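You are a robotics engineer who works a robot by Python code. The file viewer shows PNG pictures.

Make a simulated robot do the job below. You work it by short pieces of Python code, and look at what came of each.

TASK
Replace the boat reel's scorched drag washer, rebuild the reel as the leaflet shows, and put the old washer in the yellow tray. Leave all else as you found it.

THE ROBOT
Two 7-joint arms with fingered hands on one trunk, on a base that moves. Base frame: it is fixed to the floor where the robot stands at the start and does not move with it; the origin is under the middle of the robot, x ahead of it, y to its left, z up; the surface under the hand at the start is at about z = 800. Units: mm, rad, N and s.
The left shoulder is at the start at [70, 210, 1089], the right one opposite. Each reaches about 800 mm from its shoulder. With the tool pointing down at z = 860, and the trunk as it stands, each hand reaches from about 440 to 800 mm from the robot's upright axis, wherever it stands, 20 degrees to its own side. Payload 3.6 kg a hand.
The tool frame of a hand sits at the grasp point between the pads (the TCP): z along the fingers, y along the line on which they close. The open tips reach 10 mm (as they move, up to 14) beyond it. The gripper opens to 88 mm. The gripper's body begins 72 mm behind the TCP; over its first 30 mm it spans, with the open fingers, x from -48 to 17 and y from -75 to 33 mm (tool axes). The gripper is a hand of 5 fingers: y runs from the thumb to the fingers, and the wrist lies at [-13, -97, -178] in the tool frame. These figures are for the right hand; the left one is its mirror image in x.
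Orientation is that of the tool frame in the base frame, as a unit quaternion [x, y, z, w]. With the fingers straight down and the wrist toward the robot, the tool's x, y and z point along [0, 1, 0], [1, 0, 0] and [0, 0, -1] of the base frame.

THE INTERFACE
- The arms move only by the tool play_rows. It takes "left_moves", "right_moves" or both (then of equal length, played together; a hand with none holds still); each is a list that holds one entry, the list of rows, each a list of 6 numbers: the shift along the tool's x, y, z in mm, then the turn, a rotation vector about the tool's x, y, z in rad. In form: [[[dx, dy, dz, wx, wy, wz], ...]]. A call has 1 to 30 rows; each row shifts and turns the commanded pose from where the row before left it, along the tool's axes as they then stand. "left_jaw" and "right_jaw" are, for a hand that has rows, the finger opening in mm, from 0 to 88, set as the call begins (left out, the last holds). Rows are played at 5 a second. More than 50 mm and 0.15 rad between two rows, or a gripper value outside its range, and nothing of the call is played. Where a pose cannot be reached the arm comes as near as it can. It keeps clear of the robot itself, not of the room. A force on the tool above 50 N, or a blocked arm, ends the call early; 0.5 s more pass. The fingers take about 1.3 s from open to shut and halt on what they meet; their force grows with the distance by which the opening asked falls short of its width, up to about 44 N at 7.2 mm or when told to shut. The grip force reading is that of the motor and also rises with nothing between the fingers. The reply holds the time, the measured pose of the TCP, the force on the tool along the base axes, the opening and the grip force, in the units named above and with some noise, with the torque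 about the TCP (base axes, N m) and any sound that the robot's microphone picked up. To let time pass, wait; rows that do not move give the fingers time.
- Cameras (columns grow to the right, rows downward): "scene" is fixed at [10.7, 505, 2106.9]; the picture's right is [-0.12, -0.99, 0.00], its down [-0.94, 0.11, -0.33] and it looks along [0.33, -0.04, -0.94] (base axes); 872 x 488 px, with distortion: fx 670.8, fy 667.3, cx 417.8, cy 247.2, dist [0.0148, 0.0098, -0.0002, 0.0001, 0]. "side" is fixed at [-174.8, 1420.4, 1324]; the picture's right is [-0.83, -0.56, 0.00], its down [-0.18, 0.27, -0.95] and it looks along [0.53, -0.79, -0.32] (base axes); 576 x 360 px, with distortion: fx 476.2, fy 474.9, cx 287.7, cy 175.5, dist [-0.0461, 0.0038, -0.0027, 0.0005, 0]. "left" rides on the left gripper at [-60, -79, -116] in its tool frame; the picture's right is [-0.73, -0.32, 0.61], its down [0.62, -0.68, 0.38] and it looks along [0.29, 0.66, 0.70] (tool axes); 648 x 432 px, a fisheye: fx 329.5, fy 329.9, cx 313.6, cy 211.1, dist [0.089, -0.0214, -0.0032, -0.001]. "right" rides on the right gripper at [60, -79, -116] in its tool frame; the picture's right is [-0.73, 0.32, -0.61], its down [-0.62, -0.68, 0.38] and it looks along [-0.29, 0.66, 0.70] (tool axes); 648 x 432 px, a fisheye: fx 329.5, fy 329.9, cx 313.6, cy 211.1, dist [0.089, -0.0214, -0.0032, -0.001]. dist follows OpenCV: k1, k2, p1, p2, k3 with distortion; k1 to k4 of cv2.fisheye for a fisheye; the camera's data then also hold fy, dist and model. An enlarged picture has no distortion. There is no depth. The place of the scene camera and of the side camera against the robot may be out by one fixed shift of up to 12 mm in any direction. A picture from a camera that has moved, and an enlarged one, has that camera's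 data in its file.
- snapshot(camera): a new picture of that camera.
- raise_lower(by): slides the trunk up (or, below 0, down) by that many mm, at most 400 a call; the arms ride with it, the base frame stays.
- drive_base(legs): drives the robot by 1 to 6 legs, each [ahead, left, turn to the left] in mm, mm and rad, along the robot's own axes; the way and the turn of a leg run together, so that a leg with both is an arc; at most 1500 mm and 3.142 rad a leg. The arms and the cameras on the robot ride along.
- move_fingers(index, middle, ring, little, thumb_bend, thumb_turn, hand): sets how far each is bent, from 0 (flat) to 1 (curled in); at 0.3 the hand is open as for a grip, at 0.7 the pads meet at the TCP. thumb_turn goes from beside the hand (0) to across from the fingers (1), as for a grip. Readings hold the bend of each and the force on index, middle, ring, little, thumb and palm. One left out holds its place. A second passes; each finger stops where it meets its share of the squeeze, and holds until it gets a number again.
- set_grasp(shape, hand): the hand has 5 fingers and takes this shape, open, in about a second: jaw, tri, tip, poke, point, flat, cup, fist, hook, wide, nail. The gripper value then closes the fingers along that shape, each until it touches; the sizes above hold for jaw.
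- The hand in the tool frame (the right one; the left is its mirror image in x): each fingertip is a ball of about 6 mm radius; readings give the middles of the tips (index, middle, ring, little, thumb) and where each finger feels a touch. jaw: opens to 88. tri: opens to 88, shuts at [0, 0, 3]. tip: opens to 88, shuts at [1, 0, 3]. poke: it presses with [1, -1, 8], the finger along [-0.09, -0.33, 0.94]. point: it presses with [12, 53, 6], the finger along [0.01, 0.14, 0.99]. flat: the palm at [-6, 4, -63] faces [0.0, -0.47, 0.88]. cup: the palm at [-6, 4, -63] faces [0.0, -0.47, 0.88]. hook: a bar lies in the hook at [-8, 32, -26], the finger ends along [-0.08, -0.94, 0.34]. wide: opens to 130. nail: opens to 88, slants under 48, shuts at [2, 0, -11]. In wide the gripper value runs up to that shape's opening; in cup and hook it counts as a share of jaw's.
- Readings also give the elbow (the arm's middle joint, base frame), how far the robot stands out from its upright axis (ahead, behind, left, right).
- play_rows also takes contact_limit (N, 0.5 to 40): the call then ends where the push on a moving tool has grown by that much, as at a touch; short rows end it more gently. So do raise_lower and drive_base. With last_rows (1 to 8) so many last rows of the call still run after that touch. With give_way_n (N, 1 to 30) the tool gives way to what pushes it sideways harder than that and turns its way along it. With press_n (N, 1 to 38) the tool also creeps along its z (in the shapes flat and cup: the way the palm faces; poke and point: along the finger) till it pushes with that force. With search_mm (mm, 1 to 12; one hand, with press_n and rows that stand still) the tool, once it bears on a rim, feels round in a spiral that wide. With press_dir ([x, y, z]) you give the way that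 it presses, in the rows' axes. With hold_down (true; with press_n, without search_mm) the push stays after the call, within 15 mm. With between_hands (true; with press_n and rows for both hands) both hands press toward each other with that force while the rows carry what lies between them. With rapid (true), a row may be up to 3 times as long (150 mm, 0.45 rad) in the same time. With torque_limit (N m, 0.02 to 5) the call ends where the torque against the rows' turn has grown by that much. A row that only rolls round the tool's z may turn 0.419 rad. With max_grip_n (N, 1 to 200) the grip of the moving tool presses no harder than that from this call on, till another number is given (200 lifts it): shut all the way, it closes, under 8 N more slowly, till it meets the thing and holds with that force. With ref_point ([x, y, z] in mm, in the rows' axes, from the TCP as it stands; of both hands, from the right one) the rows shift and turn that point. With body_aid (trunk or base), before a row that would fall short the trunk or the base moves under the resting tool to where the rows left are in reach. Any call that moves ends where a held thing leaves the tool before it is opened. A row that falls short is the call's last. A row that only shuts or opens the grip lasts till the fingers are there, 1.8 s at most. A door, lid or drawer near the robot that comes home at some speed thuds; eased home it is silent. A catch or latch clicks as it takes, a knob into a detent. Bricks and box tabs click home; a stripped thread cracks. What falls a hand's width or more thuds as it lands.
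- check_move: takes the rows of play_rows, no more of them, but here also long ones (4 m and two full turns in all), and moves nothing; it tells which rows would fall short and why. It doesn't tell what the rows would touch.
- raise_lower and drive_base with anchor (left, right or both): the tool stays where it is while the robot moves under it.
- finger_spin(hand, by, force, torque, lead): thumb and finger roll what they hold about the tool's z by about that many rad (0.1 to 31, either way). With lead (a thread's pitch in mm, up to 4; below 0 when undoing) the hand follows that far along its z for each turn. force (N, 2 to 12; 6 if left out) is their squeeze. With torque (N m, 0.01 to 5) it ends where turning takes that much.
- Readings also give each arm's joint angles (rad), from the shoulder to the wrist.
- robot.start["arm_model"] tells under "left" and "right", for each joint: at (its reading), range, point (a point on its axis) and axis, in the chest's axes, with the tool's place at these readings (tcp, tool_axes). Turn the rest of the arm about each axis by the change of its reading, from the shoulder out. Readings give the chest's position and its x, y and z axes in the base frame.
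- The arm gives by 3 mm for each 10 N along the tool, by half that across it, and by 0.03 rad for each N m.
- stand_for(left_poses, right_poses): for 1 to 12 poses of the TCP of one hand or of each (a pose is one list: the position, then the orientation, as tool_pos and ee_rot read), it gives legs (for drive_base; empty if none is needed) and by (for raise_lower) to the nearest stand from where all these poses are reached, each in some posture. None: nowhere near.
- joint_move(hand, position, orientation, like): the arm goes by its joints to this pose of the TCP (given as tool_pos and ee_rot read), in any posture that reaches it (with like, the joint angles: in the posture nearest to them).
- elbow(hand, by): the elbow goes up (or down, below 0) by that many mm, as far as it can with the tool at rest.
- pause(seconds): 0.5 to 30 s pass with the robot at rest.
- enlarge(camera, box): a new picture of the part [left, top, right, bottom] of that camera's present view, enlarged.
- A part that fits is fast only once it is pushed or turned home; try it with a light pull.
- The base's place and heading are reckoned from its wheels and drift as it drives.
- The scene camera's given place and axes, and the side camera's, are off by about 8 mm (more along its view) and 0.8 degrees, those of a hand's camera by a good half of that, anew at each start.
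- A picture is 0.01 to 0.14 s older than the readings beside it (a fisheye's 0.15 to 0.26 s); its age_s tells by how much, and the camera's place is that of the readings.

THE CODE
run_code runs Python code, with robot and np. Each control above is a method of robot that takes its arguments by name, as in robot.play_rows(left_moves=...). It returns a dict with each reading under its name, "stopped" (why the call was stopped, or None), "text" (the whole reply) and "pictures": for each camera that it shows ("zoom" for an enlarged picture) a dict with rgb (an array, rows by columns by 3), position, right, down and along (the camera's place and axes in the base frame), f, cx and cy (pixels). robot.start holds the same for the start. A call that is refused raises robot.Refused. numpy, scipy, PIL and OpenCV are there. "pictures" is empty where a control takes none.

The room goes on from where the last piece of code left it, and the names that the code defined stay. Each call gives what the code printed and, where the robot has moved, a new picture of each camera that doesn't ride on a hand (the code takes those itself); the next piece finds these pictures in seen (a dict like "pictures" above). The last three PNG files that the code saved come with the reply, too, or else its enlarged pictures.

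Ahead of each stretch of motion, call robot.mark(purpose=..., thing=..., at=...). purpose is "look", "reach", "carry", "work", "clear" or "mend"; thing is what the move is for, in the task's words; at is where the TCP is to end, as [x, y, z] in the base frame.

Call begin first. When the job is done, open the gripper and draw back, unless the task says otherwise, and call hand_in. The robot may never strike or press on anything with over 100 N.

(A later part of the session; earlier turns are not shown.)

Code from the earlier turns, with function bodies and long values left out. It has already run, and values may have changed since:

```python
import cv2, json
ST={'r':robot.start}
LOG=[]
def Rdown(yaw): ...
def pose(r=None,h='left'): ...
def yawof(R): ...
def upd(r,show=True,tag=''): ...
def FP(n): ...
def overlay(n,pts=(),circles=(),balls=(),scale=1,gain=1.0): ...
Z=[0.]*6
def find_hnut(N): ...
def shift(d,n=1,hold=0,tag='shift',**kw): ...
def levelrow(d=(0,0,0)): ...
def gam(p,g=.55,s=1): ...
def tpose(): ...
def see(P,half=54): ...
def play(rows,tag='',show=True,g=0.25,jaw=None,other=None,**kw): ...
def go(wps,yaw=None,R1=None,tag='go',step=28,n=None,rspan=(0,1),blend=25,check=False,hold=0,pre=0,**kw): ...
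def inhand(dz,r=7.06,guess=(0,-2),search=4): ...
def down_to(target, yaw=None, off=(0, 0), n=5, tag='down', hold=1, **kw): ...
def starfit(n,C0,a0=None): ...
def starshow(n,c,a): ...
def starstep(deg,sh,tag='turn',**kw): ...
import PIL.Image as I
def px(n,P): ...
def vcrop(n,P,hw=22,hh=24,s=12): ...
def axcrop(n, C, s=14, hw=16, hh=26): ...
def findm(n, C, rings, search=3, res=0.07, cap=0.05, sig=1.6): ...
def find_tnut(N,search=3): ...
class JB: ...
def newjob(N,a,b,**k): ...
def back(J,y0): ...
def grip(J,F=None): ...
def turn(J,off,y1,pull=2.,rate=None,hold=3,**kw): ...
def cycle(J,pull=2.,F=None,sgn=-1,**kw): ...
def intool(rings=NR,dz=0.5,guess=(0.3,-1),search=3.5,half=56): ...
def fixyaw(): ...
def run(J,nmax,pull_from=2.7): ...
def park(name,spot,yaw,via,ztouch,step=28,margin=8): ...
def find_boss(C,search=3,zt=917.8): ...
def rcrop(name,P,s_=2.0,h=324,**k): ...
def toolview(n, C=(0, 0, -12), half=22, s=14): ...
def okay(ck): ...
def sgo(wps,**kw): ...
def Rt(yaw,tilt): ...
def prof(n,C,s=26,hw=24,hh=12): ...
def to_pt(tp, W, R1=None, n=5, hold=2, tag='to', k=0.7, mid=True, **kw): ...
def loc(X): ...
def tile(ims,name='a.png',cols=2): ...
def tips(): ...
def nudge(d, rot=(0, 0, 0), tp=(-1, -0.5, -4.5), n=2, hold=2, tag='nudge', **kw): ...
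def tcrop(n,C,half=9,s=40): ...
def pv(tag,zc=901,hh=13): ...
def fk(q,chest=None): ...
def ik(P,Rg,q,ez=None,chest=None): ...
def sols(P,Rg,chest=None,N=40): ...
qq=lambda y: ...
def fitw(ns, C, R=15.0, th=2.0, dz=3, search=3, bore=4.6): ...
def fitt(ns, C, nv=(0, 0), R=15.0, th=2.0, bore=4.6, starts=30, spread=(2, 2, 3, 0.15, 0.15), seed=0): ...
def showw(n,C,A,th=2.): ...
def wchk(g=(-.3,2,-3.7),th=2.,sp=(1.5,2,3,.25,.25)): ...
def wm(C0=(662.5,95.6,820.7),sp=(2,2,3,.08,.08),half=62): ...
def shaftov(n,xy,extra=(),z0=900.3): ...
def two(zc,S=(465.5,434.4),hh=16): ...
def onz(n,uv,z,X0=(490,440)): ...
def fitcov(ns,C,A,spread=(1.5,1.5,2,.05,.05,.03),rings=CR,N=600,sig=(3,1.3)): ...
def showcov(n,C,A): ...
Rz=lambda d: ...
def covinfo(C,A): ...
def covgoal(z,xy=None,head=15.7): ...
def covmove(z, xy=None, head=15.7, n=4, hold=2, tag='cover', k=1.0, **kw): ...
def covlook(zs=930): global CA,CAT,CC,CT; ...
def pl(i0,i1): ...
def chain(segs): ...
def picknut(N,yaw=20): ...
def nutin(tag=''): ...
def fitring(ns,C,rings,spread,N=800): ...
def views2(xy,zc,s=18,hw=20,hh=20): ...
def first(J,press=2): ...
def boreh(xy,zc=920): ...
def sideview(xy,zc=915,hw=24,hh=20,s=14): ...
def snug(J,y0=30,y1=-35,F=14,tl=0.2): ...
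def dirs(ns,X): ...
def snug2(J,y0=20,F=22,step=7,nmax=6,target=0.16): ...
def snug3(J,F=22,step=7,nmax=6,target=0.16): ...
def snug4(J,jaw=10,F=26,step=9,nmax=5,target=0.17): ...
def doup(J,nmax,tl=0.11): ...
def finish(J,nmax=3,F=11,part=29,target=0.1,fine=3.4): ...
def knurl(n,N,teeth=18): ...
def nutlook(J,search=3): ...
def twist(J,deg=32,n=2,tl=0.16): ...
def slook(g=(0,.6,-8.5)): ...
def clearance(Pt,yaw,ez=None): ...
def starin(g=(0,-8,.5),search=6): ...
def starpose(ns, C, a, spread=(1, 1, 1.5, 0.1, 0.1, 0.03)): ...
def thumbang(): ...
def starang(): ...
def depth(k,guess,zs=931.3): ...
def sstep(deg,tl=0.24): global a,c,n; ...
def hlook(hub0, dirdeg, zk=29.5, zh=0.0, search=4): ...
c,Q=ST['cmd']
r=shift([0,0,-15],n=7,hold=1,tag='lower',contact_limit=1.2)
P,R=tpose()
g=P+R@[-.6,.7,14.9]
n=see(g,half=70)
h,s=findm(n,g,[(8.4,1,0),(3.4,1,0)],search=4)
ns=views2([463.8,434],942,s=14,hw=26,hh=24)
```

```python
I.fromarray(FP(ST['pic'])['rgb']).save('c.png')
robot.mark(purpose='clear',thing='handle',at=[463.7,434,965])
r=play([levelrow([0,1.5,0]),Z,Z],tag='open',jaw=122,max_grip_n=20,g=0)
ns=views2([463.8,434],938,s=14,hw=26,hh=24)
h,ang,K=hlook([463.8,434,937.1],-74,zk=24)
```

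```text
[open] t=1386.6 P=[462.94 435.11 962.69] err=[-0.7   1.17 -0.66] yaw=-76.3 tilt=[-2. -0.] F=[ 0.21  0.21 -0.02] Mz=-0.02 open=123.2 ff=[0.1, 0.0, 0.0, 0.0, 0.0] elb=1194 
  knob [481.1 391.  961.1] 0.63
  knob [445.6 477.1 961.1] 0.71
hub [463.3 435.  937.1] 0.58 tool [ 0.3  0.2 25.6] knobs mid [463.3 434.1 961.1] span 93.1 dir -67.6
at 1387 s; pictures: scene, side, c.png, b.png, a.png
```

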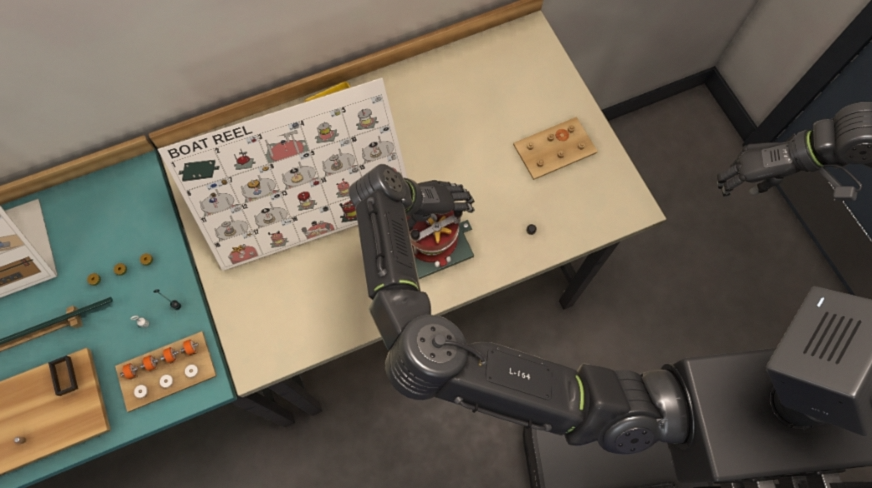

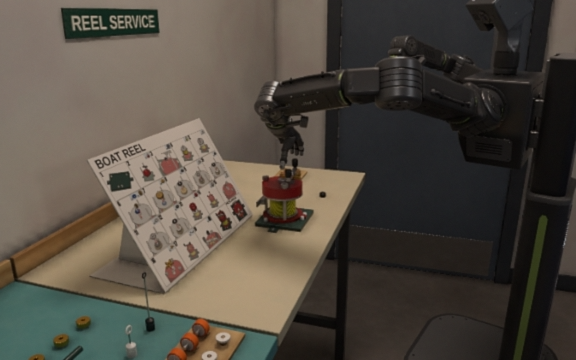

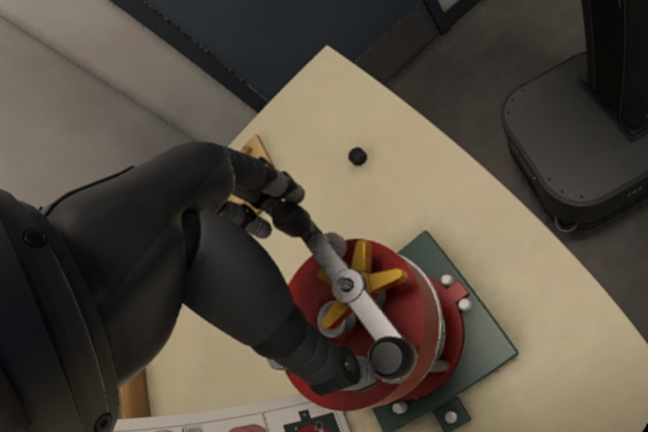

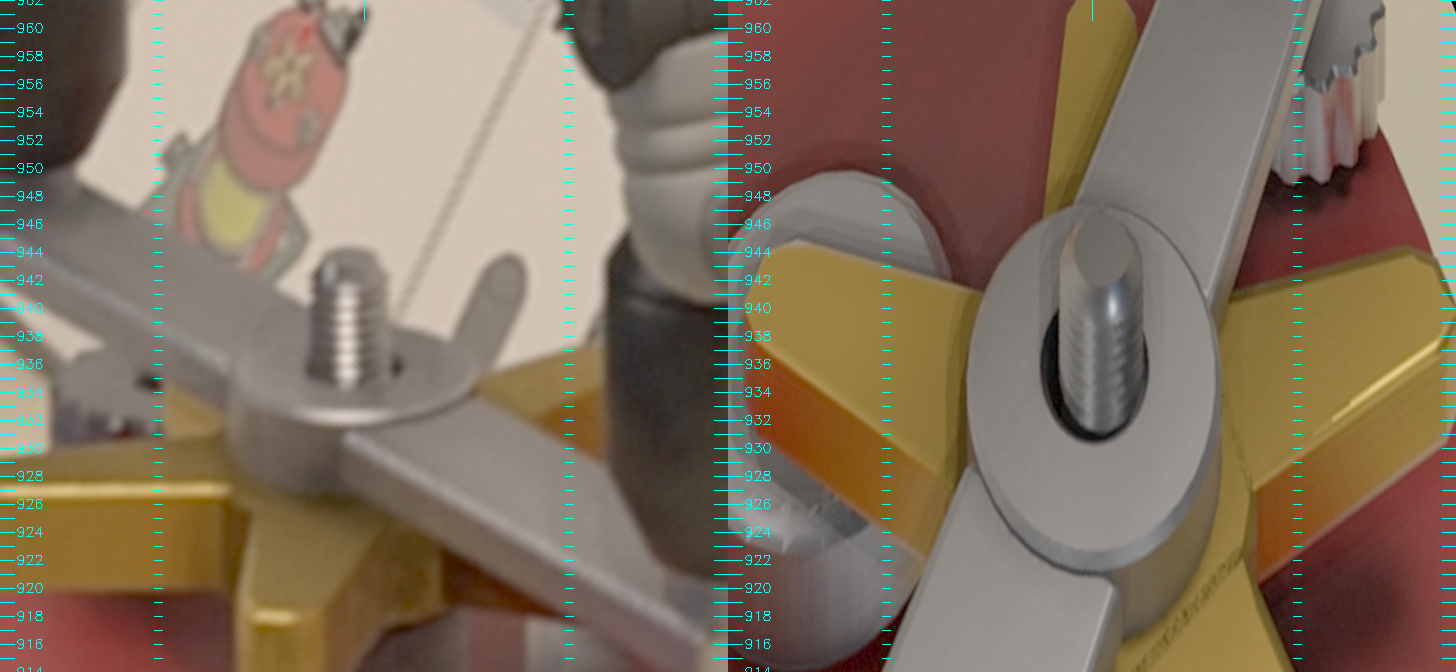

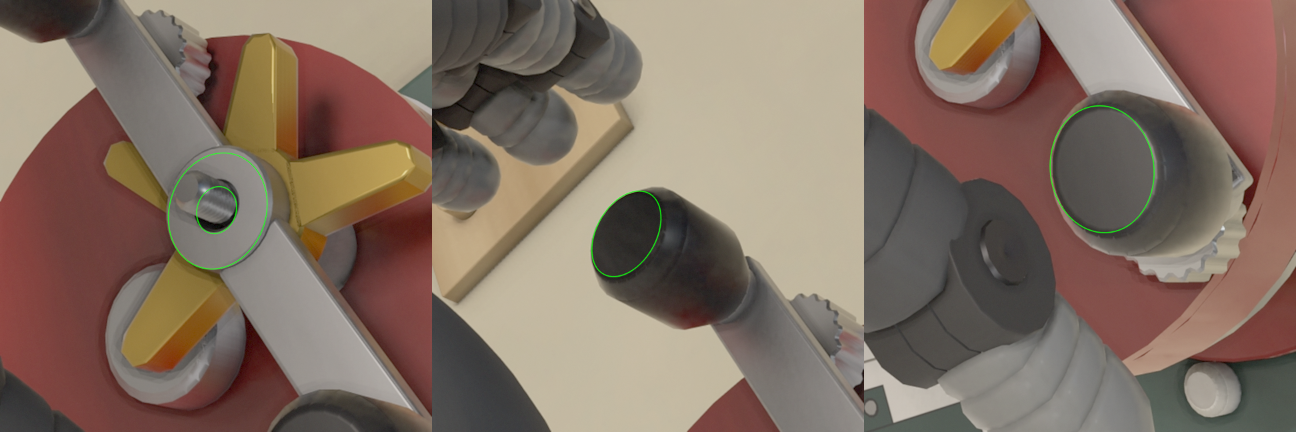

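```python
for i,(tag,r) in enumerate(LOG[:78]):
    P=r.get('P',r['left_tool_pos']);R=r.get('R')
    yw=np.degrees(yawof(R)) if R is not None else np.degrees(yawof(pose(r)[1]))
    print(i,tag,r['time_s'],np.round(P,1),round(yw),r['left_shape'],r['left_opening'],r['left_finger forces'][:5],r['left_contact_force'],r['left_moment'][2],round(r['left_joint angles'][0],2),(r['stopped'] or '')[:40])
```

```text
] 16 tip 39.2 [0.0, 0.0, 0.0, 0.0, 0.0] [0.0, -0.4, 0.6] 0.03 0.13 
2 at nut 5.3 [462.2 434.9 946.3] 16 tip 31.1 [0.0, 0.0, 0.1, 0.1, 0.1] [-0.5, -1.2, -0.7] -0.03 0.19 
3 settle 5.8 [462.2 434.8 946.4] 16 tip 31.1 [0.0, 0.0, 0.0, 0.0, 0.0] [0.9, 0.3, -0.5] 0.02 0.19 
4 centre 6.8 [462.8 433.6 943.9] 16 tip 21.2 [0.0, 0.0, 0.0, 0.0, 0.0] [1.0, 0.1, -0.1] 0.01 0.18 
5 spin 67.1 [464.2 432.7 948.1] 79 tip 22.9 [0.0, 0.0, 0.0, 0.0, 0.0] [-0.5, -0.1, -0.3] 0.0 -0.45 
6 back 69.6 [463.3 434.6 945.9] -45 tip 28.7 [0.0, 0.1, 0.1, 0.0, 0.0] [0.0, -0.6, 0.6] -0.01 -0.21 
7 grip 71.3 [463.  434.7 945.6] -45 tip 15.1 [11.9, 0.0, 0.0, 0.0, 12.5] [-0.1, 0.6, 1.2] 0.01 -0.21 
8 turn 73.0 [463.3 434.4 945.7] -5 tip 15.3 [13.0, 0.0, 0.0, 0.0, 13.2] [-0.3, -1.4, 0.4] -0.02 0.14 
9 turn 75.3 [463.1 434.5 945.7] 80 tip 15.5 [13.1, 0.0, 0.0, 0.0, 13.3] [0.2, -0.1, 0.4] -0.04 -0.46 
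10 open 77.0 [463.1 434.7 945.7] 80 tip 27.9 [0.0, 0.0, 0.0, 0.0, 0.0] [0.6, -0.9, 0.9] 0.02 -0.46 
11 back 79.7 [463.4 432.4 944.9] -93 tip 29.1 [0.2, 0.0, 0.1, 0.0, 0.1] [-0.1, -0.5, 0.2] -0.06 -0.66 
12 grip 80.8 [461.9 433.2 945.4] -93 tip 14.8 [2.3, 0.0, 0.0, 0.0, 0.5] [-0.5, -0.8, 1.0] 0.0 -0.67 
13 turn 83.1 [461.9 435.4 948.2] 4 tip 0.1 [0.3, 0.0, 0.0, 0.1, 0.1] [-1.5, -6.7, 3.0] 0.0 -0.18 stopped in row 8 (left hand): the held t
14 ease back 86.6 [455.8 415.5 947.2] 3 tip 0.1 [0.1, 0.0, 0.0, 0.0, 0.0] [-0.4, 0.0, 0.2] -0.03 -0.19 
15 lift 89.0 [455.7 413.6 969.7] 3 tip 0.1 [0.0, 0.1, 0.1, 0.0, 0.0] [0.4, 0.1, -0.1] 0.0 -0.09 
16 over 90.8 [463.2 436.6 972.9] 0 tip 30.1 [0.0, 0.1, 0.1, 0.0, 0.1] [-0.2, 0.0, 0.4] -0.01 -0.04 
17 elbow 92.3 [463.  436.4 973.4] 0 tip 30.1 [0.0, 0.0, 0.0, 0.0, 0.1] [-0.2, 0.1, -0.5] -0.01 0.34 
18 down 95.2 [467.  436.1 943.7] -45 tip 28.0 [0.2, 0.1, 0.0, 0.0, 0.0] [0.3, 0.3, 0.4] 0.02 0.57 
19 close 96.2 [464.3 435.2 947.5] -45 tip 12.0 [6.6, 0.0, 0.0, 0.0, 3.9] [1.8, -1.5, -0.2] 0.03 0.56 
20 close2 96.9 [464.2 434.3 947.8] -45 tip 12.0 [12.3, 0.0, 0.1, 0.0, 8.8] [1.7, -3.7, -0.1] 0.02 0.56 
21 turn 100.2 [465.2 435.6 947.3] 70 tip 12.9 [11.3, 0.0, 0.1, 0.0, 9.8] [4.0, 0.1, -0.2] -0.04 -0.39 
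22 pull 101.3 [462.8 437.3 949. ] 70 tip 12.9 [10.9, 0.0, 0.0, 0.1, 9.2] [4.0, -0.4, -2.9] 0.0 -0.38 
23 back 103.9 [461.7 436.1 949.1] -45 tip 27.8 [0.1, 0.0, 0.0, 0.1, 0.1] [-0.5, 0.0, -0.1] 0.01 -0.19 
24 close 105.7 [463.3 435.8 948.8] -45 tip 16.1 [7.8, 0.0, 0.0, 0.0, 6.5] [0.7, -1.1, -0.5] 0.02 -0.19 
25 turn 108.7 [463.1 435.4 949.4] 70 tip 14.7 [8.1, 0.0, 0.0, 0.0, 6.2] [-1.4, 3.0, -2.8] -0.04 -0.38 
26 back 111.3 [463.9 436.2 947.9] -45 tip 26.9 [0.0, 0.1, 0.1, 0.0, 0.0] [0.0, 1.0, -0.3] 0.02 -0.21 
27 close 112.9 [463.6 435.7 947.4] -45 tip 14.3 [8.8, 0.0, 0.1, 0.1, 7.1] [0.9, -1.2, 0.7] -0.04 -0.2 
28 turn 116.1 [462.7 436.8 948.7] 70 tip 13.6 [7.4, 0.0, 0.0, 0.0, 6.9] [-1.2, 1.4, -3.7] -0.03 -0.38 
29 back 118.8 [464.9 435.2 947.3] -45 tip 29.4 [0.0, 0.0, 0.0, 0.1, 0.1] [0.1, -0.9, 0.0] 0.03 -0.21 
30 close 120.0 [461.8 435.6 948.7] -45 tip 17.3 [6.1, 0.1, 0.1, 0.0, 6.3] [0.1, 0.8, -0.4] -0.01 -0.18 
31 turn 123.0 [461.  436.4 949.8] 70 tip 15.9 [5.6, 0.0, 0.0, 0.0, 7.2] [-1.4, -1.9, -3.4] -0.01 -0.38 
32 back 125.8 [463.5 435.3 947.4] -45 tip 27.3 [0.0, 0.0, 0.0, 0.0, 0.1] [0.4, 0.9, -0.1] 0.0 -0.2 
33 close 127.5 [463.5 435.5 947.1] -45 tip 14.2 [7.4, 0.0, 0.0, 0.0, 8.5] [0.1, 0.4, -0.2] 0.01 -0.2 
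34 turn 130.4 [460.9 436.  949.1] 70 tip 15.0 [7.3, 0.0, 0.0, 0.0, 8.0] [1.0, -1.4, -4.3] 0.0 -0.37 
35 back 133.1 [461.9 435.3 948.8] -45 tip 27.3 [0.1, 0.0, 0.0, 0.1, 0.0] [0.5, 0.1, -0.7] 0.01 -0.19 
36 close 134.8 [462.  435.2 948.6] -45 tip 15.4 [7.1, 0.1, 0.1, 0.0, 7.4] [-1.2, -1.7, -0.3] -0.04 -0.19 
37 turn 137.8 [460.1 436.4 949.8] 70 tip 16.0 [6.2, 0.0, 0.0, 0.0, 8.1] [-2.1, -1.4, -3.5] -0.02 -0.38 
38 back 140.4 [462.1 436.4 949. ] -45 tip 29.2 [0.0, 0.0, 0.1, 0.0, 0.0] [0.6, -0.2, -0.6] -0.02 -0.17 
39 close 142.3 [462.1 436.4 948.9] -45 tip 15.6 [6.7, 0.0, 0.1, 0.1, 7.0] [-0.2, 0.0, 0.3] 0.02 -0.17 
40 turn 145.2 [462.2 435.4 950.3] 70 tip 15.2 [5.9, 0.1, 0.0, 0.0, 7.4] [0.5, -1.0, -4.1] -0.02 -0.37 
41 back 147.8 [462.9 436.4 949. ] -45 tip 30.3 [0.0, 0.1, 0.1, 0.0, 0.0] [0.2, 0.3, 0.4] 0.01 -0.21 
42 close 148.9 [462.2 436.5 950.3] -45 tip 18.7 [4.5, 0.1, 0.0, 0.0, 4.1] [-0.6, 0.0, -0.2] -0.05 -0.2 
43 turn 151.9 [459.3 436.2 951.7] 70 tip 17.1 [6.0, 0.0, 0.0, 0.0, 5.9] [-0.6, 0.4, -2.6] -0.01 -0.37 
44 back 154.5 [462.1 435.5 950.7] -45 tip 27.9 [0.0, 0.0, 0.0, 0.0, 0.0] [0.0, 0.1, 0.1] 0.0 -0.2 
45 close 156.2 [462.4 435.2 950.4] -45 tip 15.1 [7.7, 0.0, 0.0, 0.0, 6.3] [0.5, -1.9, -0.3] -0.02 -0.2 
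46 turn 159.1 [463.1 435.1 951.3] 70 tip 15.8 [7.3, 0.0, 0.0, 0.0, 6.6] [-0.3, 0.8, -3.1] -0.02 -0.38 
47 back 161.8 [464.  435.5 949.5] -45 tip 26.5 [0.0, 0.1, 0.0, 0.1, 0.0] [0.2, 0.6, 0.4] 0.02 -0.21 
48 close 163.5 [464.2 435.2 949.3] -45 tip 16.7 [6.7, 0.0, 0.0, 0.0, 6.3] [0.0, -0.6, -0.1] -0.04 -0.21 
49 turn 166.7 [460.2 437.3 951.6] 70 tip 15.4 [2.9, 0.0, 0.0, 0.0, 2.7] [-0.1, 0.3, -0.4] 0.01 -0.37 
50 lift 168.2 [460.9 436.8 976.3] 70 tip 16.5 [3.2, 0.0, 0.0, 0.0, 3.1] [1.0, -0.6, 0.6] -0.02 -0.32 
51 carry 170.9 [461.5 294.5 927.9] 21 tip 0.2 [0.0, 0.1, 0.0, 0.0, 0.0] [0.5, 0.1, 0.0] 0.04 -0.45 stopped in row 12 (left hand): the held 
52  200.9 [461.4 294.3 925.2] 21 tip 0.2 [0.1, 0.0, 0.0, 0.0, 0.0] [-0.3, -0.4, 0.6] -0.02 -0.45 
53 clear table 206.0 [191.1 619.7 962.4] 20 tip 39.3 [0.0, 0.1, 0.0, 0.1, 0.1] [-0.3, -0.2, 0.3] -0.02 1.2 
54  211.3 [190.7 619.  560.9] 20 tip 39.3 [0.0, 0.0, 0.0, 0.1, 0.1] [0.6, -0.6, -0.1] 0.04 1.2 
55  214.5 [190.5 621.  346.3] 20 tip 39.3 [0.2, 0.0, 0.1, 0.1, 0.0] [-0.1, 0.0, 0.2] -0.01 1.19 
56 near floor 219.1 [ 515.1 -121.6   98. ] 55 tip 39.3 [0.0, 0.1, 0.0, 0.1, 0.0] [0.1, 1.1, -0.4] -0.02 1.19 
57 in 220.9 [561.6 -54.4  46.6] 55 tip 39.3 [0.0, 0.0, 0.0, 0.0, 0.0] [0.1, -0.1, -0.5] 0.03 1.19 
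58 over 223.0 [565.  -29.6  31.1] 55 tip 39.3 [0.1, 0.1, 0.1, 0.1, 0.0] [0.8, -0.7, -0.6] 0.02 1.19 
59 down 225.8 [562.4 -25.7  10.4] 55 tip 39.3 [0.0, 0.0, 0.0, 0.1, 0.0] [-0.7, -0.1, 0.0] 0.02 1.19 stopped in row 10 (right hand): the forc
60 close 227.8 [562.6 -26.8   9.6] 55 tip 39.3 [0.0, 0.0, 0.0, 0.0, 0.0] [0.3, -0.2, 0.6] 0.04 1.19 
61 lift 229.8 [558.6 -68.3  53.6] 55 tip 39.3 [0.1, 0.1, 0.0, 0.0, 0.1] [-0.2, 0.5, -0.2] 0.01 1.19 
62 out 233.7 [ 470.3 -261.3  319.2] 45 tip 39.3 [0.0, 0.1, 0.1, 0.0, 0.0] [-0.3, 0.3, 0.0] -0.01 1.19 
63  239.2 [190.9 619.5 744.6] 20 tip 39.3 [0.0, 0.0, 0.0, 0.1, 0.1] [0.2, -0.8, 0.0] 0.0 1.19 
64  242.4 [191.9 620.4 960.4] 20 tip 39.3 [0.1, 0.1, 0.1, 0.1, 0.0] [0.3, -0.4, 0.6] -0.02 1.2 
65 carry 248.0 [486.2 232.2 823. ] 45 tip 39.3 [0.0, 0.0, 0.1, 0.0, 0.0] [0.0, 0.1, 1.0] 0.02 1.19 
66 touch 250.8 [484.6 233.9 809.8] 45 tip 39.3 [0.1, 0.0, 0.0, 0.0, 0.0] [-0.5, -0.5, -0.4] -0.03 1.19 stopped in row 11 (right hand): the forc
67 park 256.0 [ 421.6  -80.1 1051.6] 80 tip 39.3 [0.0, 0.0, 0.0, 0.0, 0.0] [-0.2, -0.1, 0.3] -0.01 1.19 
68  256.9 [191.2 621.6 960.6] 20 tri 80.5 [0.0, 0.0, 0.1, 0.0, 0.0] [0.0, 0.3, 0.1] -0.01 1.19 
69 over knob 260.3 [437.7 475.9 984.5] 34 tri 31.1 [0.0, 0.0, 0.0, 0.0, 0.0] [-0.1, -0.3, 0.2] 0.0 0.17 
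70 down 261.8 [439.4 472.4 954.7] 34 tri 31.1 [0.0, 0.0, 0.0, 0.0, 0.0] [-0.4, 0.4, -0.7] -0.03 0.11 
71 close 263.7 [439.4 472.4 954.6] 34 tri 8.8 [2.9, 6.2, 0.1, 0.1, 8.3] [-0.3, -0.3, 0.3] -0.03 0.11 
72 lift 265.3 [438.9 472.1 966.2] 34 tri 5.3 [4.2, 8.0, 0.0, 0.0, 9.1] [1.3, -0.3, -2.3] 0.03 0.13 stopped in row 6 (left hand): the force 
73 lower 267.4 [440.4 473.8 956.9] 34 tri 1.4 [6.9, 10.8, 0.0, 0.1, 7.9] [0.7, 0.4, 0.8] 0.03 0.11 
74 release 269.5 [440.9 474.8 981.8] 34 tri 31.6 [0.1, 0.1, 0.1, 0.1, 0.0] [0.4, 0.0, 0.7] 0.01 0.15 
75  270.4 [441.8 474.4 980.4] 34 wide 127.3 [0.0, 0.0, 0.0, 0.0, 0.0] [0.3, 0.0, -0.1] 0.0 0.15 
76 over handle 275.4 [462.  434.9 974.4] -58 wide 120.5 [0.0, 0.0, 0.0, 0.0, 0.1] [-0.2, 0.4, 0.2] -0.06 -0.38 
77 down 276.9 [462.  434.8 949.5] -59 wide 118.8 [0.0, 0.1, 0.0, 0.0, 0.1] [0.4, 0.2, 0.1] 0.01 -0.45
at 1387 s; pictures: none, as the robot has not moved
```

```python
seenS={}
for i,(tag,r) in enumerate(LOG):
    k=(r['left_shape'],int(r['left_opening']//8))
    if r['left_shape'] in('tri','tip','nail') and r['left_opening']<42 and k not in seenS:
        seenS[k]=1;print(i,tag,r['left_shape'],r['left_opening'],r['left_fingertips'],r['left_bend'])
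print()
for i in (65,66):
    r=LOG[i][1];print(i,r['right_shape'],r['right_opening'],r['right_finger forces'],r['right_fingertips'],r.get('right_touch'))
for i in (7,8,9,24,25,42,43,49,50):
    r=LOG[i][1];print(i,r['left_opening'],r['left_touch'],r['left_fingertips'][0],r['left_fingertips'][4],r['left_moment'])
```

```text
1 above nut tip 39.2 [[0.2, 24.7, 4.0], [8.3, -2.6, -38.2], [20.5, -6.1, -47.1], [31.2, -6.8, -51.8], [-0.1, -26.9, 2.7]] [0.52, 0.93, 0.95, 0.96, 0.5, 1.0]
2 at nut tip 31.1 [[0.2, 22.2, 4.0], [7.5, -3.2, -38.8], [20.5, -6.1, -46.1], [31.2, -6.8, -51.8], [-0.2, -22.9, 1.8]] [0.55, 0.93, 0.95, 0.96, 0.55, 1.0]
4 centre tip 21.2 [[0.8, 17.6, 3.8], [7.7, -2.7, -38.6], [21.1, -7.0, -46.5], [31.2, -6.8, -51.8], [-0.3, -18.7, 3.3]] [0.58, 0.93, 0.95, 0.96, 0.6, 1.0]
7 grip tip 15.1 [[0.8, 12.8, 2.6], [7.2, -2.6, -46.4], [20.5, -6.3, -50.8], [29.6, -5.8, -56.0], [0.6, -13.1, 3.6]] [0.64, 0.98, 0.99, 1.0, 0.64, 1.0]
13 turn tip 0.1 [[-2.0, 1.2, 2.7], [7.1, -3.2, -40.5], [21.5, -6.1, -46.0], [30.7, -7.3, -52.1], [-1.0, -6.4, 3.2]] [0.71, 0.93, 0.95, 0.96, 0.7, 1.0]
69 over knob tri 31.1 [[-7.0, 21.8, 2.7], [8.3, 22.4, 3.6], [20.8, -6.2, -47.2], [29.7, -7.4, -52.0], [-0.6, -23.2, 3.0]] [0.55, 0.56, 0.95, 0.96, 0.56, 1.0]
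71 close tri 8.8 [[-7.3, 7.8, 3.3], [7.0, 10.5, 4.1], [21.0, -6.1, -51.3], [29.9, -6.8, -55.2], [-0.1, -13.4, 3.3]] [0.69, 0.66, 0.99, 0.99, 0.64, 1.0]
72 lift tri 5.3 [[-8.3, 6.7, 3.2], [7.1, 8.5, 4.1], [23.0, -3.4, -55.4], [30.2, -5.6, -58.4], [-2.2, -7.9, 1.3]] [0.7, 0.66, 1.0, 1.0, 0.66, 1.0]
97 turn tri 20.5 [[-9.5, 16.3, 3.2], [8.1, 13.8, 2.4], [21.3, -4.0, -55.2], [31.2, -5.9, -58.6], [7.7, -15.2, 1.2]] [0.62, 0.64, 1.0, 1.0, 0.61, 1.0]
99 out tri 41.6 [[-8.1, 26.7, 3.3], [7.8, 26.9, 3.0], [20.8, -5.4, -47.5], [30.5, -7.4, -52.1], [1.3, -28.5, 2.4]] [0.51, 0.51, 0.95, 0.96, 0.5, 1.0]
115 toSleeve tri 38.3 [[-7.8, 24.5, 2.9], [7.2, 25.4, 3.5], [20.7, -5.9, -46.5], [30.1, -7.6, -52.8], [-0.2, -24.5, 1.8]] [0.53, 0.53, 0.95, 0.96, 0.52, 1.0]
273 down nail 32.6 [[-1.6, 21.8, -10.4], [8.1, -3.4, -39.9], [21.2, -6.3, -45.9], [31.1, -7.1, -51.7], [-0.8, -22.7, -11.3]] [0.65, 0.93, 0.95, 0.96, 0.45, 1.0]
276 close nail 17.5 [[-2.0, 14.3, -10.8], [7.4, -2.8, -47.3], [20.2, -6.2, -51.4], [29.5, -7.4, -56.8], [-1.7, -17.0, -12.8]] [0.72, 0.99, 0.99, 1.0, 0.5, 1.0]
285 to nail 24.1 [[-2.8, 17.7, -12.3], [6.9, -2.8, -40.1], [21.5, -6.1, -46.9], [31.7, -6.9, -52.0], [-2.5, -19.3, -11.0]] [0.7, 0.93, 0.95, 0.96, 0.5, 1.0]
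287 close nail 6.4 [[-3.9, 7.7, -10.2], [6.5, -1.3, -44.7], [21.3, -5.4, -51.2], [30.9, -5.0, -55.8], [-2.5, -14.7, -11.0]] [0.75, 0.97, 0.99, 0.99, 0.5, 1.0]
359 down nail 40.7 [[-0.5, 25.5, -9.7], [6.9, -3.1, -38.9], [21.1, -5.5, -45.9], [30.5, -6.0, -52.3], [-1.5, -27.2, -12.5]] [0.59, 0.93, 0.95, 0.97, 0.39, 1.0]
363 narrow nail 13.9 [[-1.6, 12.1, -10.9], [6.9, -3.1, -38.9], [21.1, -5.5, -45.9], [30.5, -6.0, -52.3], [-1.6, -13.5, -11.8]] [0.73, 0.93, 0.95, 0.97, 0.5, 1.0]

65 tri 12.4 [4.3, 5.4, 0.0, 0.0, 8.1, 0.1] [[6.9, 11.0, 3.7], [-7.1, 11.2, 2.4], [-21.5, -3.7, -54.7], [-31.3, -5.1, -58.7], [0.6, -14.8, 3.1]] [[5.1, 7.7, 3.1], [-4.7, 8.8, 3.1], None, None, [-0.6, -9.5, 3.1]]
66 tri 11.5 [4.8, 4.4, 0.0, 0.0, 8.2, 0.0] [[6.8, 11.3, 3.1], [-7.7, 11.4, 2.8], [-21.5, -3.7, -54.7], [-31.3, -5.1, -58.7], [1.1, -14.0, 3.3]] [[4.8, 6.8, 3.1], [-6.0, 9.1, 3.0], None, None, [1.2, -9.6, 2.5]]
7 15.1 [[0.4, 10.1, 2.9], None, None, None, [-0.1, -9.9, 2.4]] [0.8, 12.8, 2.6] [0.6, -13.1, 3.6] [-0.02, 0.0, 0.01]
8 15.3 [[0.6, 10.4, 2.8], None, None, None, [-0.1, -9.5, 2.2]] [0.8, 12.8, 2.6] [0.4, -12.9, 1.6] [0.0, 0.02, -0.02]
9 15.5 [[-0.4, 9.9, 3.1], None, None, None, [-0.4, -9.0, 1.9]] [0.8, 12.8, 2.6] [-0.7, -13.2, 2.2] [0.01, 0.01, -0.04]
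24 16.1 [[-1.3, 11.0, 3.1], None, None, None, [0.0, -8.9, 2.0]] [0.6, 13.8, 2.8] [-1.1, -13.2, 1.9] [-0.01, 0.01, 0.02]
25 14.7 [[0.0, 11.1, 3.4], None, None, None, [0.2, -9.1, 2.0]] [-0.4, 13.6, 3.0] [-0.2, -12.9, 2.4] [0.01, -0.01, -0.04]
42 18.7 [[0.5, 9.5, 2.7], None, None, None, [-1.6, -8.7, 2.6]] [-0.1, 13.8, 3.3] [0.0, -14.1, 2.3] [-0.02, 0.0, -0.05]
43 17.1 [[-1.4, 10.6, 3.0], None, None, None, [-0.6, -9.2, 1.5]] [-0.2, 13.3, 2.7] [1.1, -13.9, 2.0] [0.05, 0.0, -0.01]
49 15.4 [[-1.6, 9.2, 4.0], None, None, None, [-1.9, -10.1, 1.7]] [-0.4, 12.6, 3.1] [0.4, -14.4, 2.7] [-0.01, -0.03, 0.01]
50 16.5 [[-0.4, 10.0, 2.8], None, None, None, [-2.0, -9.7, 1.2]] [0.3, 11.9, 3.1] [-0.8, -15.2, 3.4] [0.01, 0.02, -0.02]
at 1387 s; pictures: none, as the robot has not moved
```

```python
for y1,y2 in((20,65),(45,65),(20,35),(0,35),(0,65)):
    pre=[((464,432,995),-74),((478,330,985),-30),((483,236,870),y1),((483,233,812),y1)]
    print(y1,y2,'A',chain(pre))
    print('   B',chain(pre+[((483,240,890),y1),((472,350,990),(y1+y2)/2),((464,434,985),y2),((464,434,950),y2)]))
    print('   C',chain(pre+[((483,240,890),y1),((472,350,990),(y1+y2)/2),((464,434,985),y2),((464,434,950),y2),((464,434,948),-35),((464,434,948),y2)]))
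```

```text
20 65 A every row is in reach
   B every row is in reach
   C every row is in reach
45 65 A every row is in reach
   B every row is in reach
   C every row is in reach
20 35 A every row is in reach
   B every row is in reach
   C every row is in reach
0 35 A every row is in reach
   B every row is in reach
   C every row is in reach
0 65 A every row is in reach
   B every row is in reach
   C every row is in reach
at 1387 s; pictures: scene, side
```

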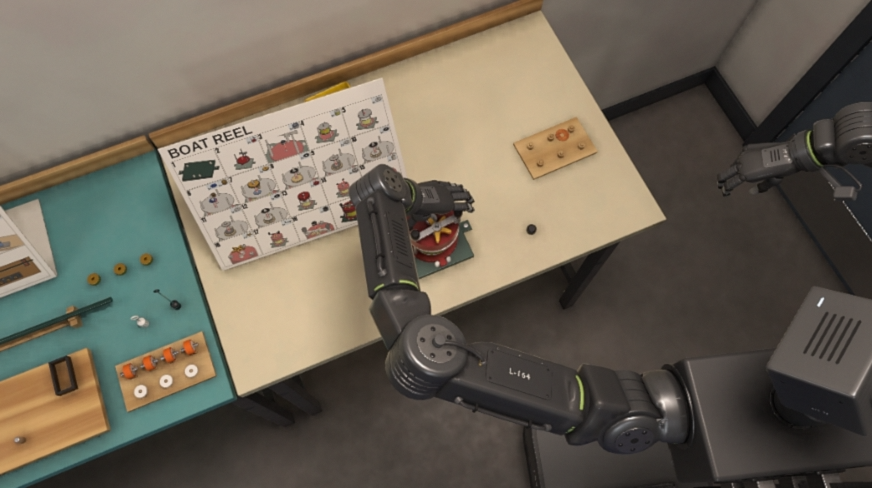

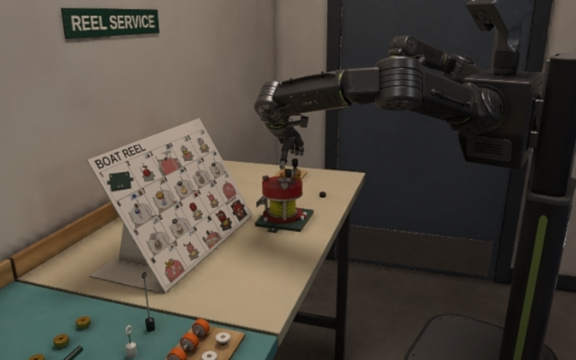

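```python
robot.mark(purpose='reach',thing='handle nut',at=[483,233,811.5])
r=sgo([[463.5,434,1000],[476,330,985],[483,236,868]],yaw=20,step=24,rspan=(0.12,1),hold=1,blend=30,tag='to nut',jaw=90)
print(r['left_joint angles'])
r=upd(robot.set_grasp(shape='tri',hand='left'),tag='tri',show=False)
N,s,n=find_hnut([483.1,232.7,818]);print(N,s)
I.fromarray(np.hstack([cv2.resize(gam(overlay(n,circles=[(N,7.06)])),(600,600)),cv2.resize(FP(ST['pic'])['rgb'],(900,600))])).save('a.png')
```

```text
[to nut] t=1392.4 P=[483.93 236.97 866.85] err=[ 0.93  0.97 -1.15] yaw=20.0 tilt=[-1.  5.] F=[-0.6  0.   0.2] Mz=0.02 open=89.6 ff=[0.0, 0.1, 0.0, 0.1, 0.1] elb=1225 
[-0.88, 2.37, 0.532, 2.217, 0.908, -1.012, 1.972]
[483.84 231.93 818.  ] 0.69
at 1394 s; pictures: scene, side, a.png
```

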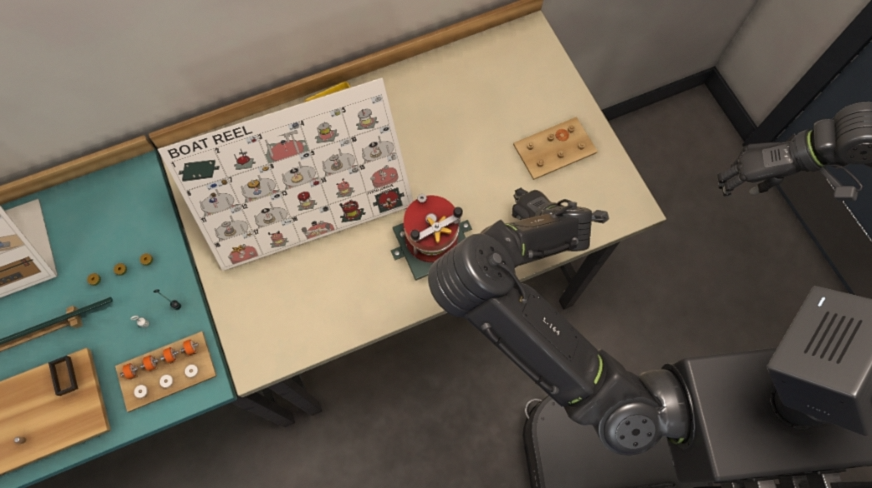

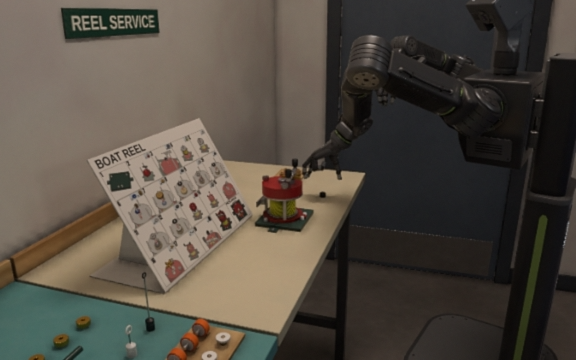

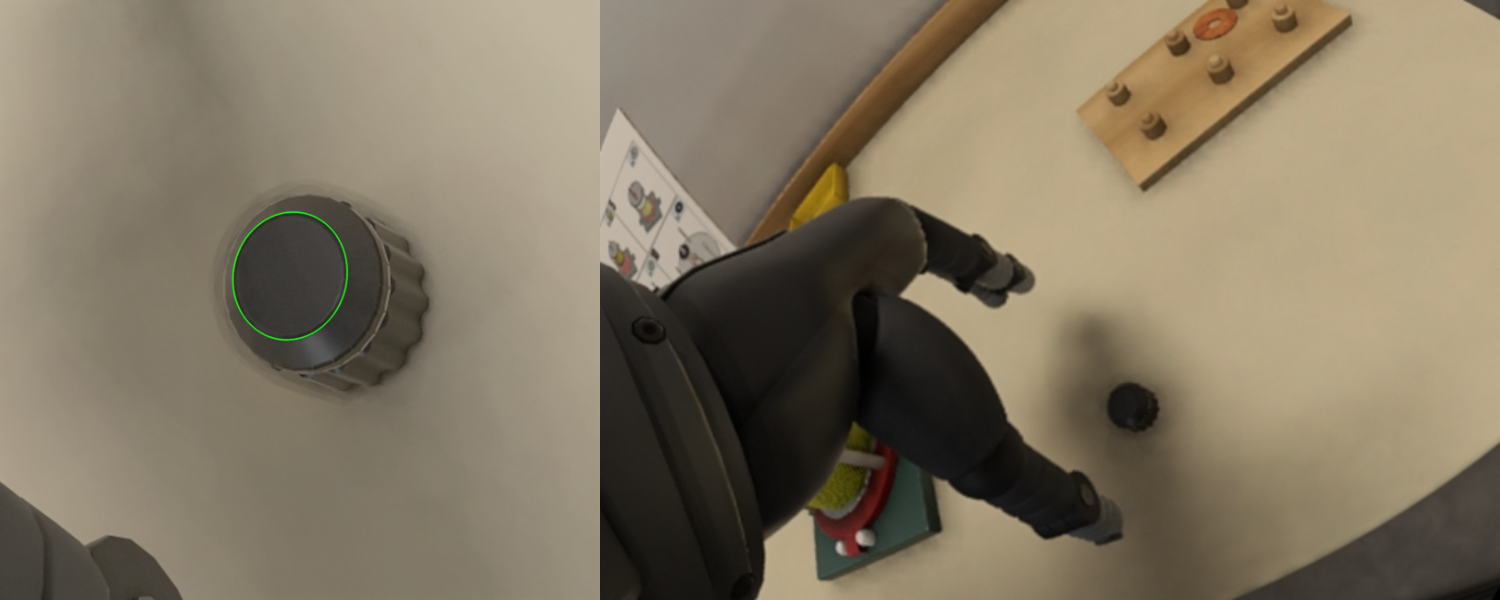

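```python
W1=see([686,132,813.5],half=54);TR1=see([830,560,820],half=70);FULL1=ST['pic']
ims=[gam(FP(W1)['rgb']),gam(FP(TR1)['rgb'])]
r=down_to([N[0],N[1],812.6],yaw=20,off=(0.2,-0.5),n=5,hold=2,jaw=31)
N2,s,n=find_hnut([N[0],N[1],818]);print(N2,s,np.round(loc(N2),1),r['left_fingertips'])
ims.append(gam(overlay(n,circles=[(N2,7.06)])))
tile([cv2.resize(x,(500,500)) for x in ims],'a.png',cols=3)
```

```text
[down] t=1398.5 P=[482.81 232.06 813.5 ] err=[-1.07  0.81  0.5 ] yaw=20.0 tilt=[-1.  5.] F=[ 0.26 -0.01 -0.06] Mz=0.01 open=29.7 ff=[0.0, 0.0, 0.1, 0.0, 0.0] elb=1193 
[481.78 230.76 818.  ] 0.78 [-0.8 -1.4 -4.5] [[-7.2, 21.0, 3.9], [7.1, 20.6, 4.0], [20.5, -5.7, -46.9], [29.7, -7.2, -52.0], [-0.4, -21.4, 3.3]]
at 1399 s; pictures: scene, side, a.png
```

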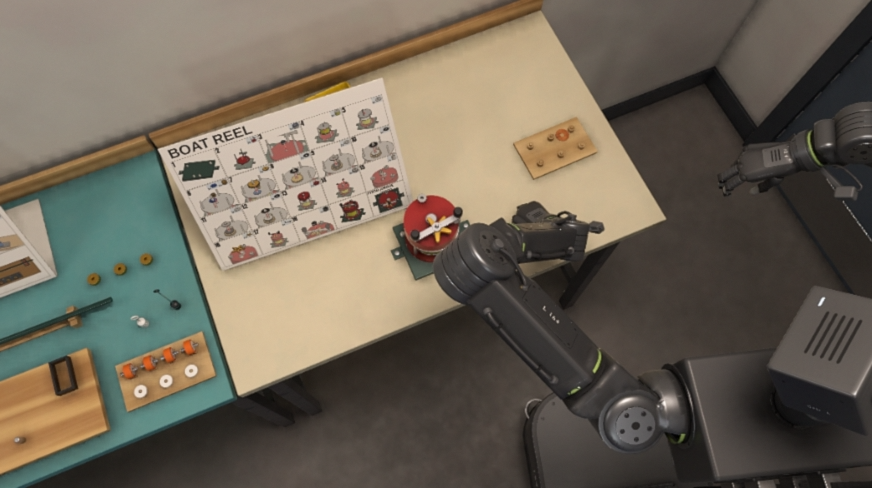

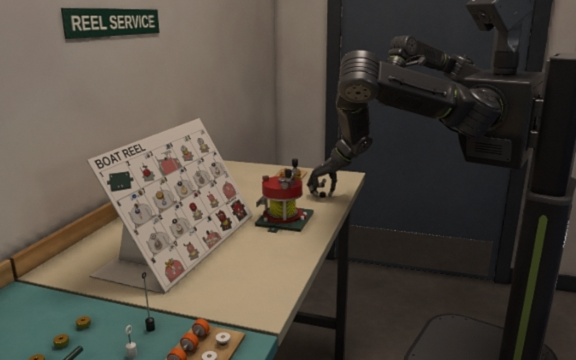

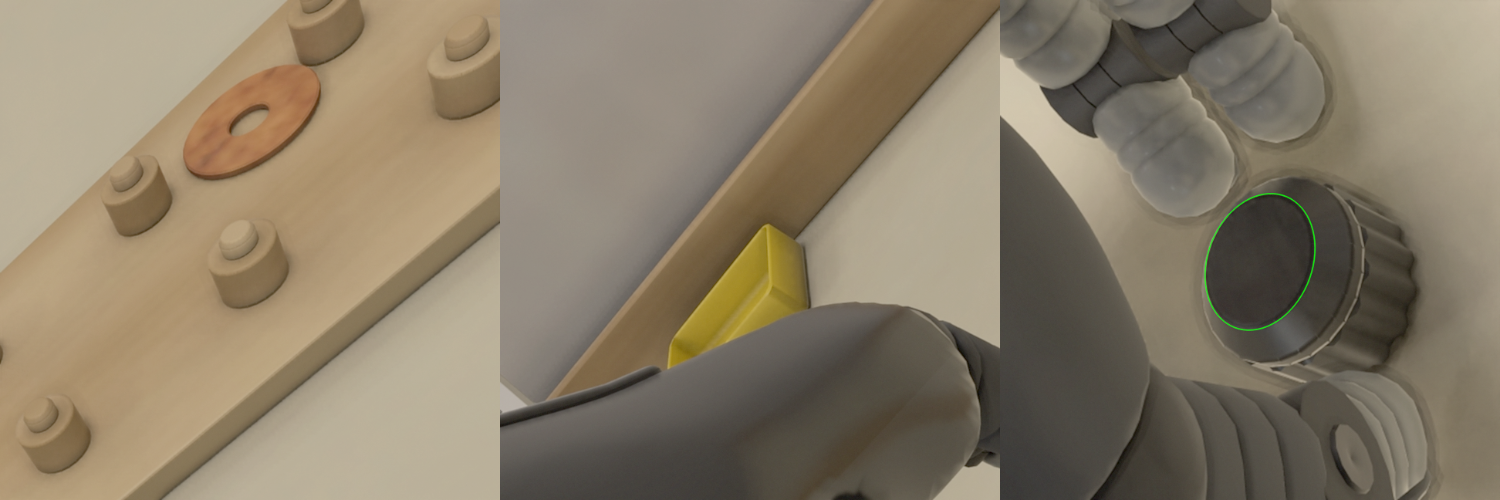

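```python
P,R=tpose();off=R@np.array([-.9,-.6,1.0])
r=play([levelrow(off),Z,Z,Z],tag='close',jaw=0,max_grip_n=8,g=0);ff=r['left_finger forces']
if min(ff[0]+ff[1],ff[4])<4: r=play([Z,Z],tag='close2',g=0);ff=r['left_finger forces']
print(r['left_touch'],r['left_fingertips'])
P,R=tpose();N3,s,n=find_hnut(N2);print(N3,s,np.round(loc(N3),1))
I.fromarray(cv2.resize(gam(overlay(n,circles=[(N3,7.06)])),(600,600))).save('a.png')
print(chain([((482,232,850),22),((472,350,990),45),((463.5,434.5,972),65),((463.5,434.5,950),65),((463.5,434.5,948),-35),((463.5,434.5,948),68)]))
```

```text
[close] t=1399.9 P=[483.66 231.05 812.14] err=[0.31 0.64 0.02] yaw=19.9 tilt=[-1.  4.] F=[-0.11 -0.16  0.32] Mz=0.02 open=12.7 ff=[4.3, 4.3, 0.0, 0.1, 8.1] elb=1190 
[[-6.1, 7.2, 2.5], [5.2, 8.1, 2.8], None, None, [0.1, -10.4, 2.1]] [[-8.3, 9.9, 2.2], [6.6, 11.1, 3.7], [21.4, -5.5, -50.0], [29.7, -7.5, -54.5], [-0.2, -13.7, 2.1]]
[482.55 230.71 818.  ] 0.79 [ 0.1 -1.2 -5.9]
every row is in reach
at 1400 s; pictures: scene, side, a.png
```

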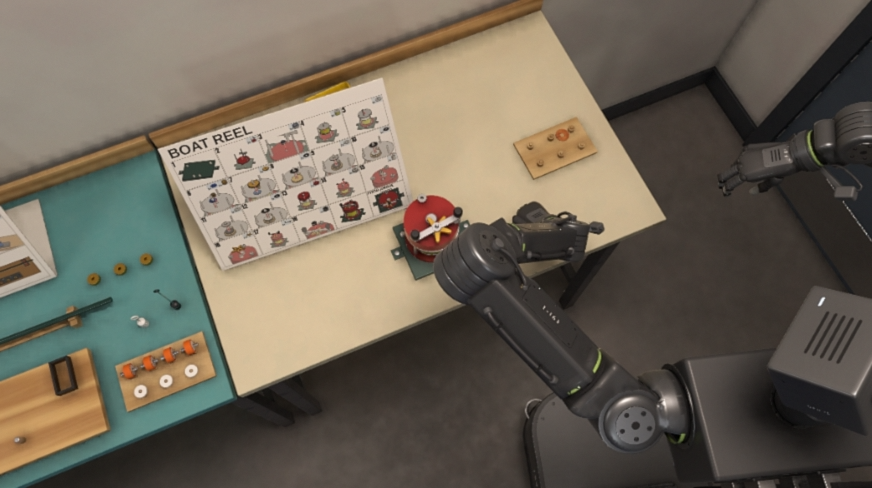

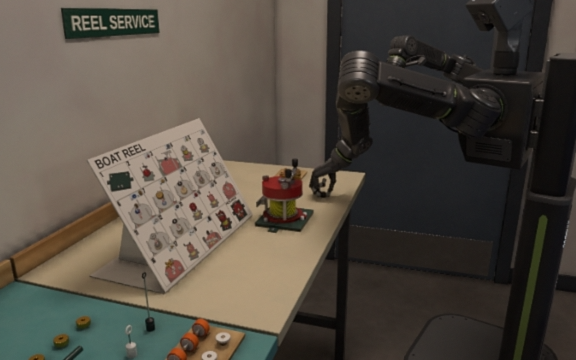

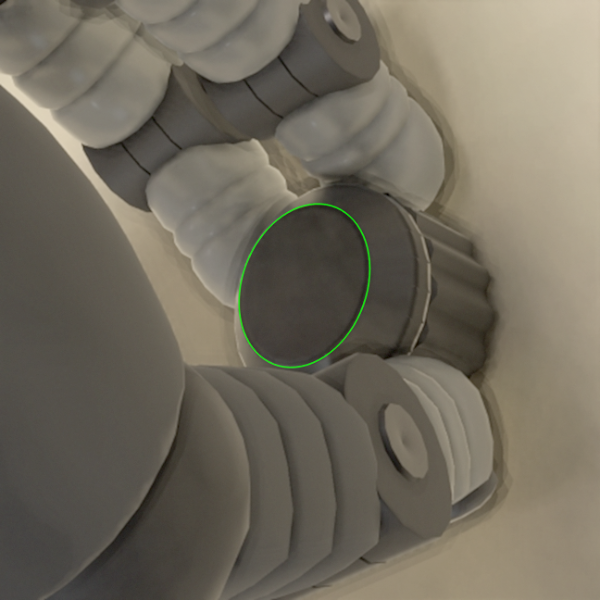

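```python
robot.mark(purpose='carry',thing='handle nut',at=[463.5,434.5,955])
R1=Rdown(np.radians(65));tg=np.array([463.4,434.8,0])-R1@[0.1,-1.2,0]
r=sgo([[484,232,850],[490,335,992],[tg[0]+3,tg[1]-8,992],[tg[0],tg[1],965]],yaw=65,step=19,rspan=(0.08,0.9),hold=3,blend=25,tag='carry')
print(r['left_touch'],r['left_joint angles'])
o,s,n,Nw=inhand(5.9,guess=(0,-1.2));print(np.round(o,1),s,np.round(Nw,1))
I.fromarray(cv2.resize(gam(overlay(n,circles=[(Nw,7.06),([463.4,434.8,945.5],2),([463.4,434.8,937.1],8.4)])),(600,600))).save('a.png')
ns=views2([463.4,434.8],952,s=14,hw=26,hh=24);dirs(ns,[463.4,434.8,948])
```

```text
[carry] t=1405.5 P=[464.84 437.3  964.89] err=[ 0.85  1.45 -0.11] yaw=65.0 tilt=[-1.  4.] F=[-0.01 -0.13 -0.25] Mz=-0.01 open=12.5 ff=[4.2, 4.9, 0.0, 0.0, 7.9] elb=1266 
[[-4.7, 7.4, 3.9], [6.0, 7.7, 2.7], None, None, [0.3, -10.1, 1.7]] [-0.344, 2.229, 0.113, 2.005, 1.361, -1.208, 1.908]
[ 0.8 -1.1 -5.9] 0.73 [463.7 436.6 970.8]
L623 d [-0.22  0.97] e [0.97 0.22] tan 1.35
R622 d [0.19 0.98] e [ 0.98 -0.19] tan 0.37
at 1406 s; pictures: scene, side, a.png, b.png
```

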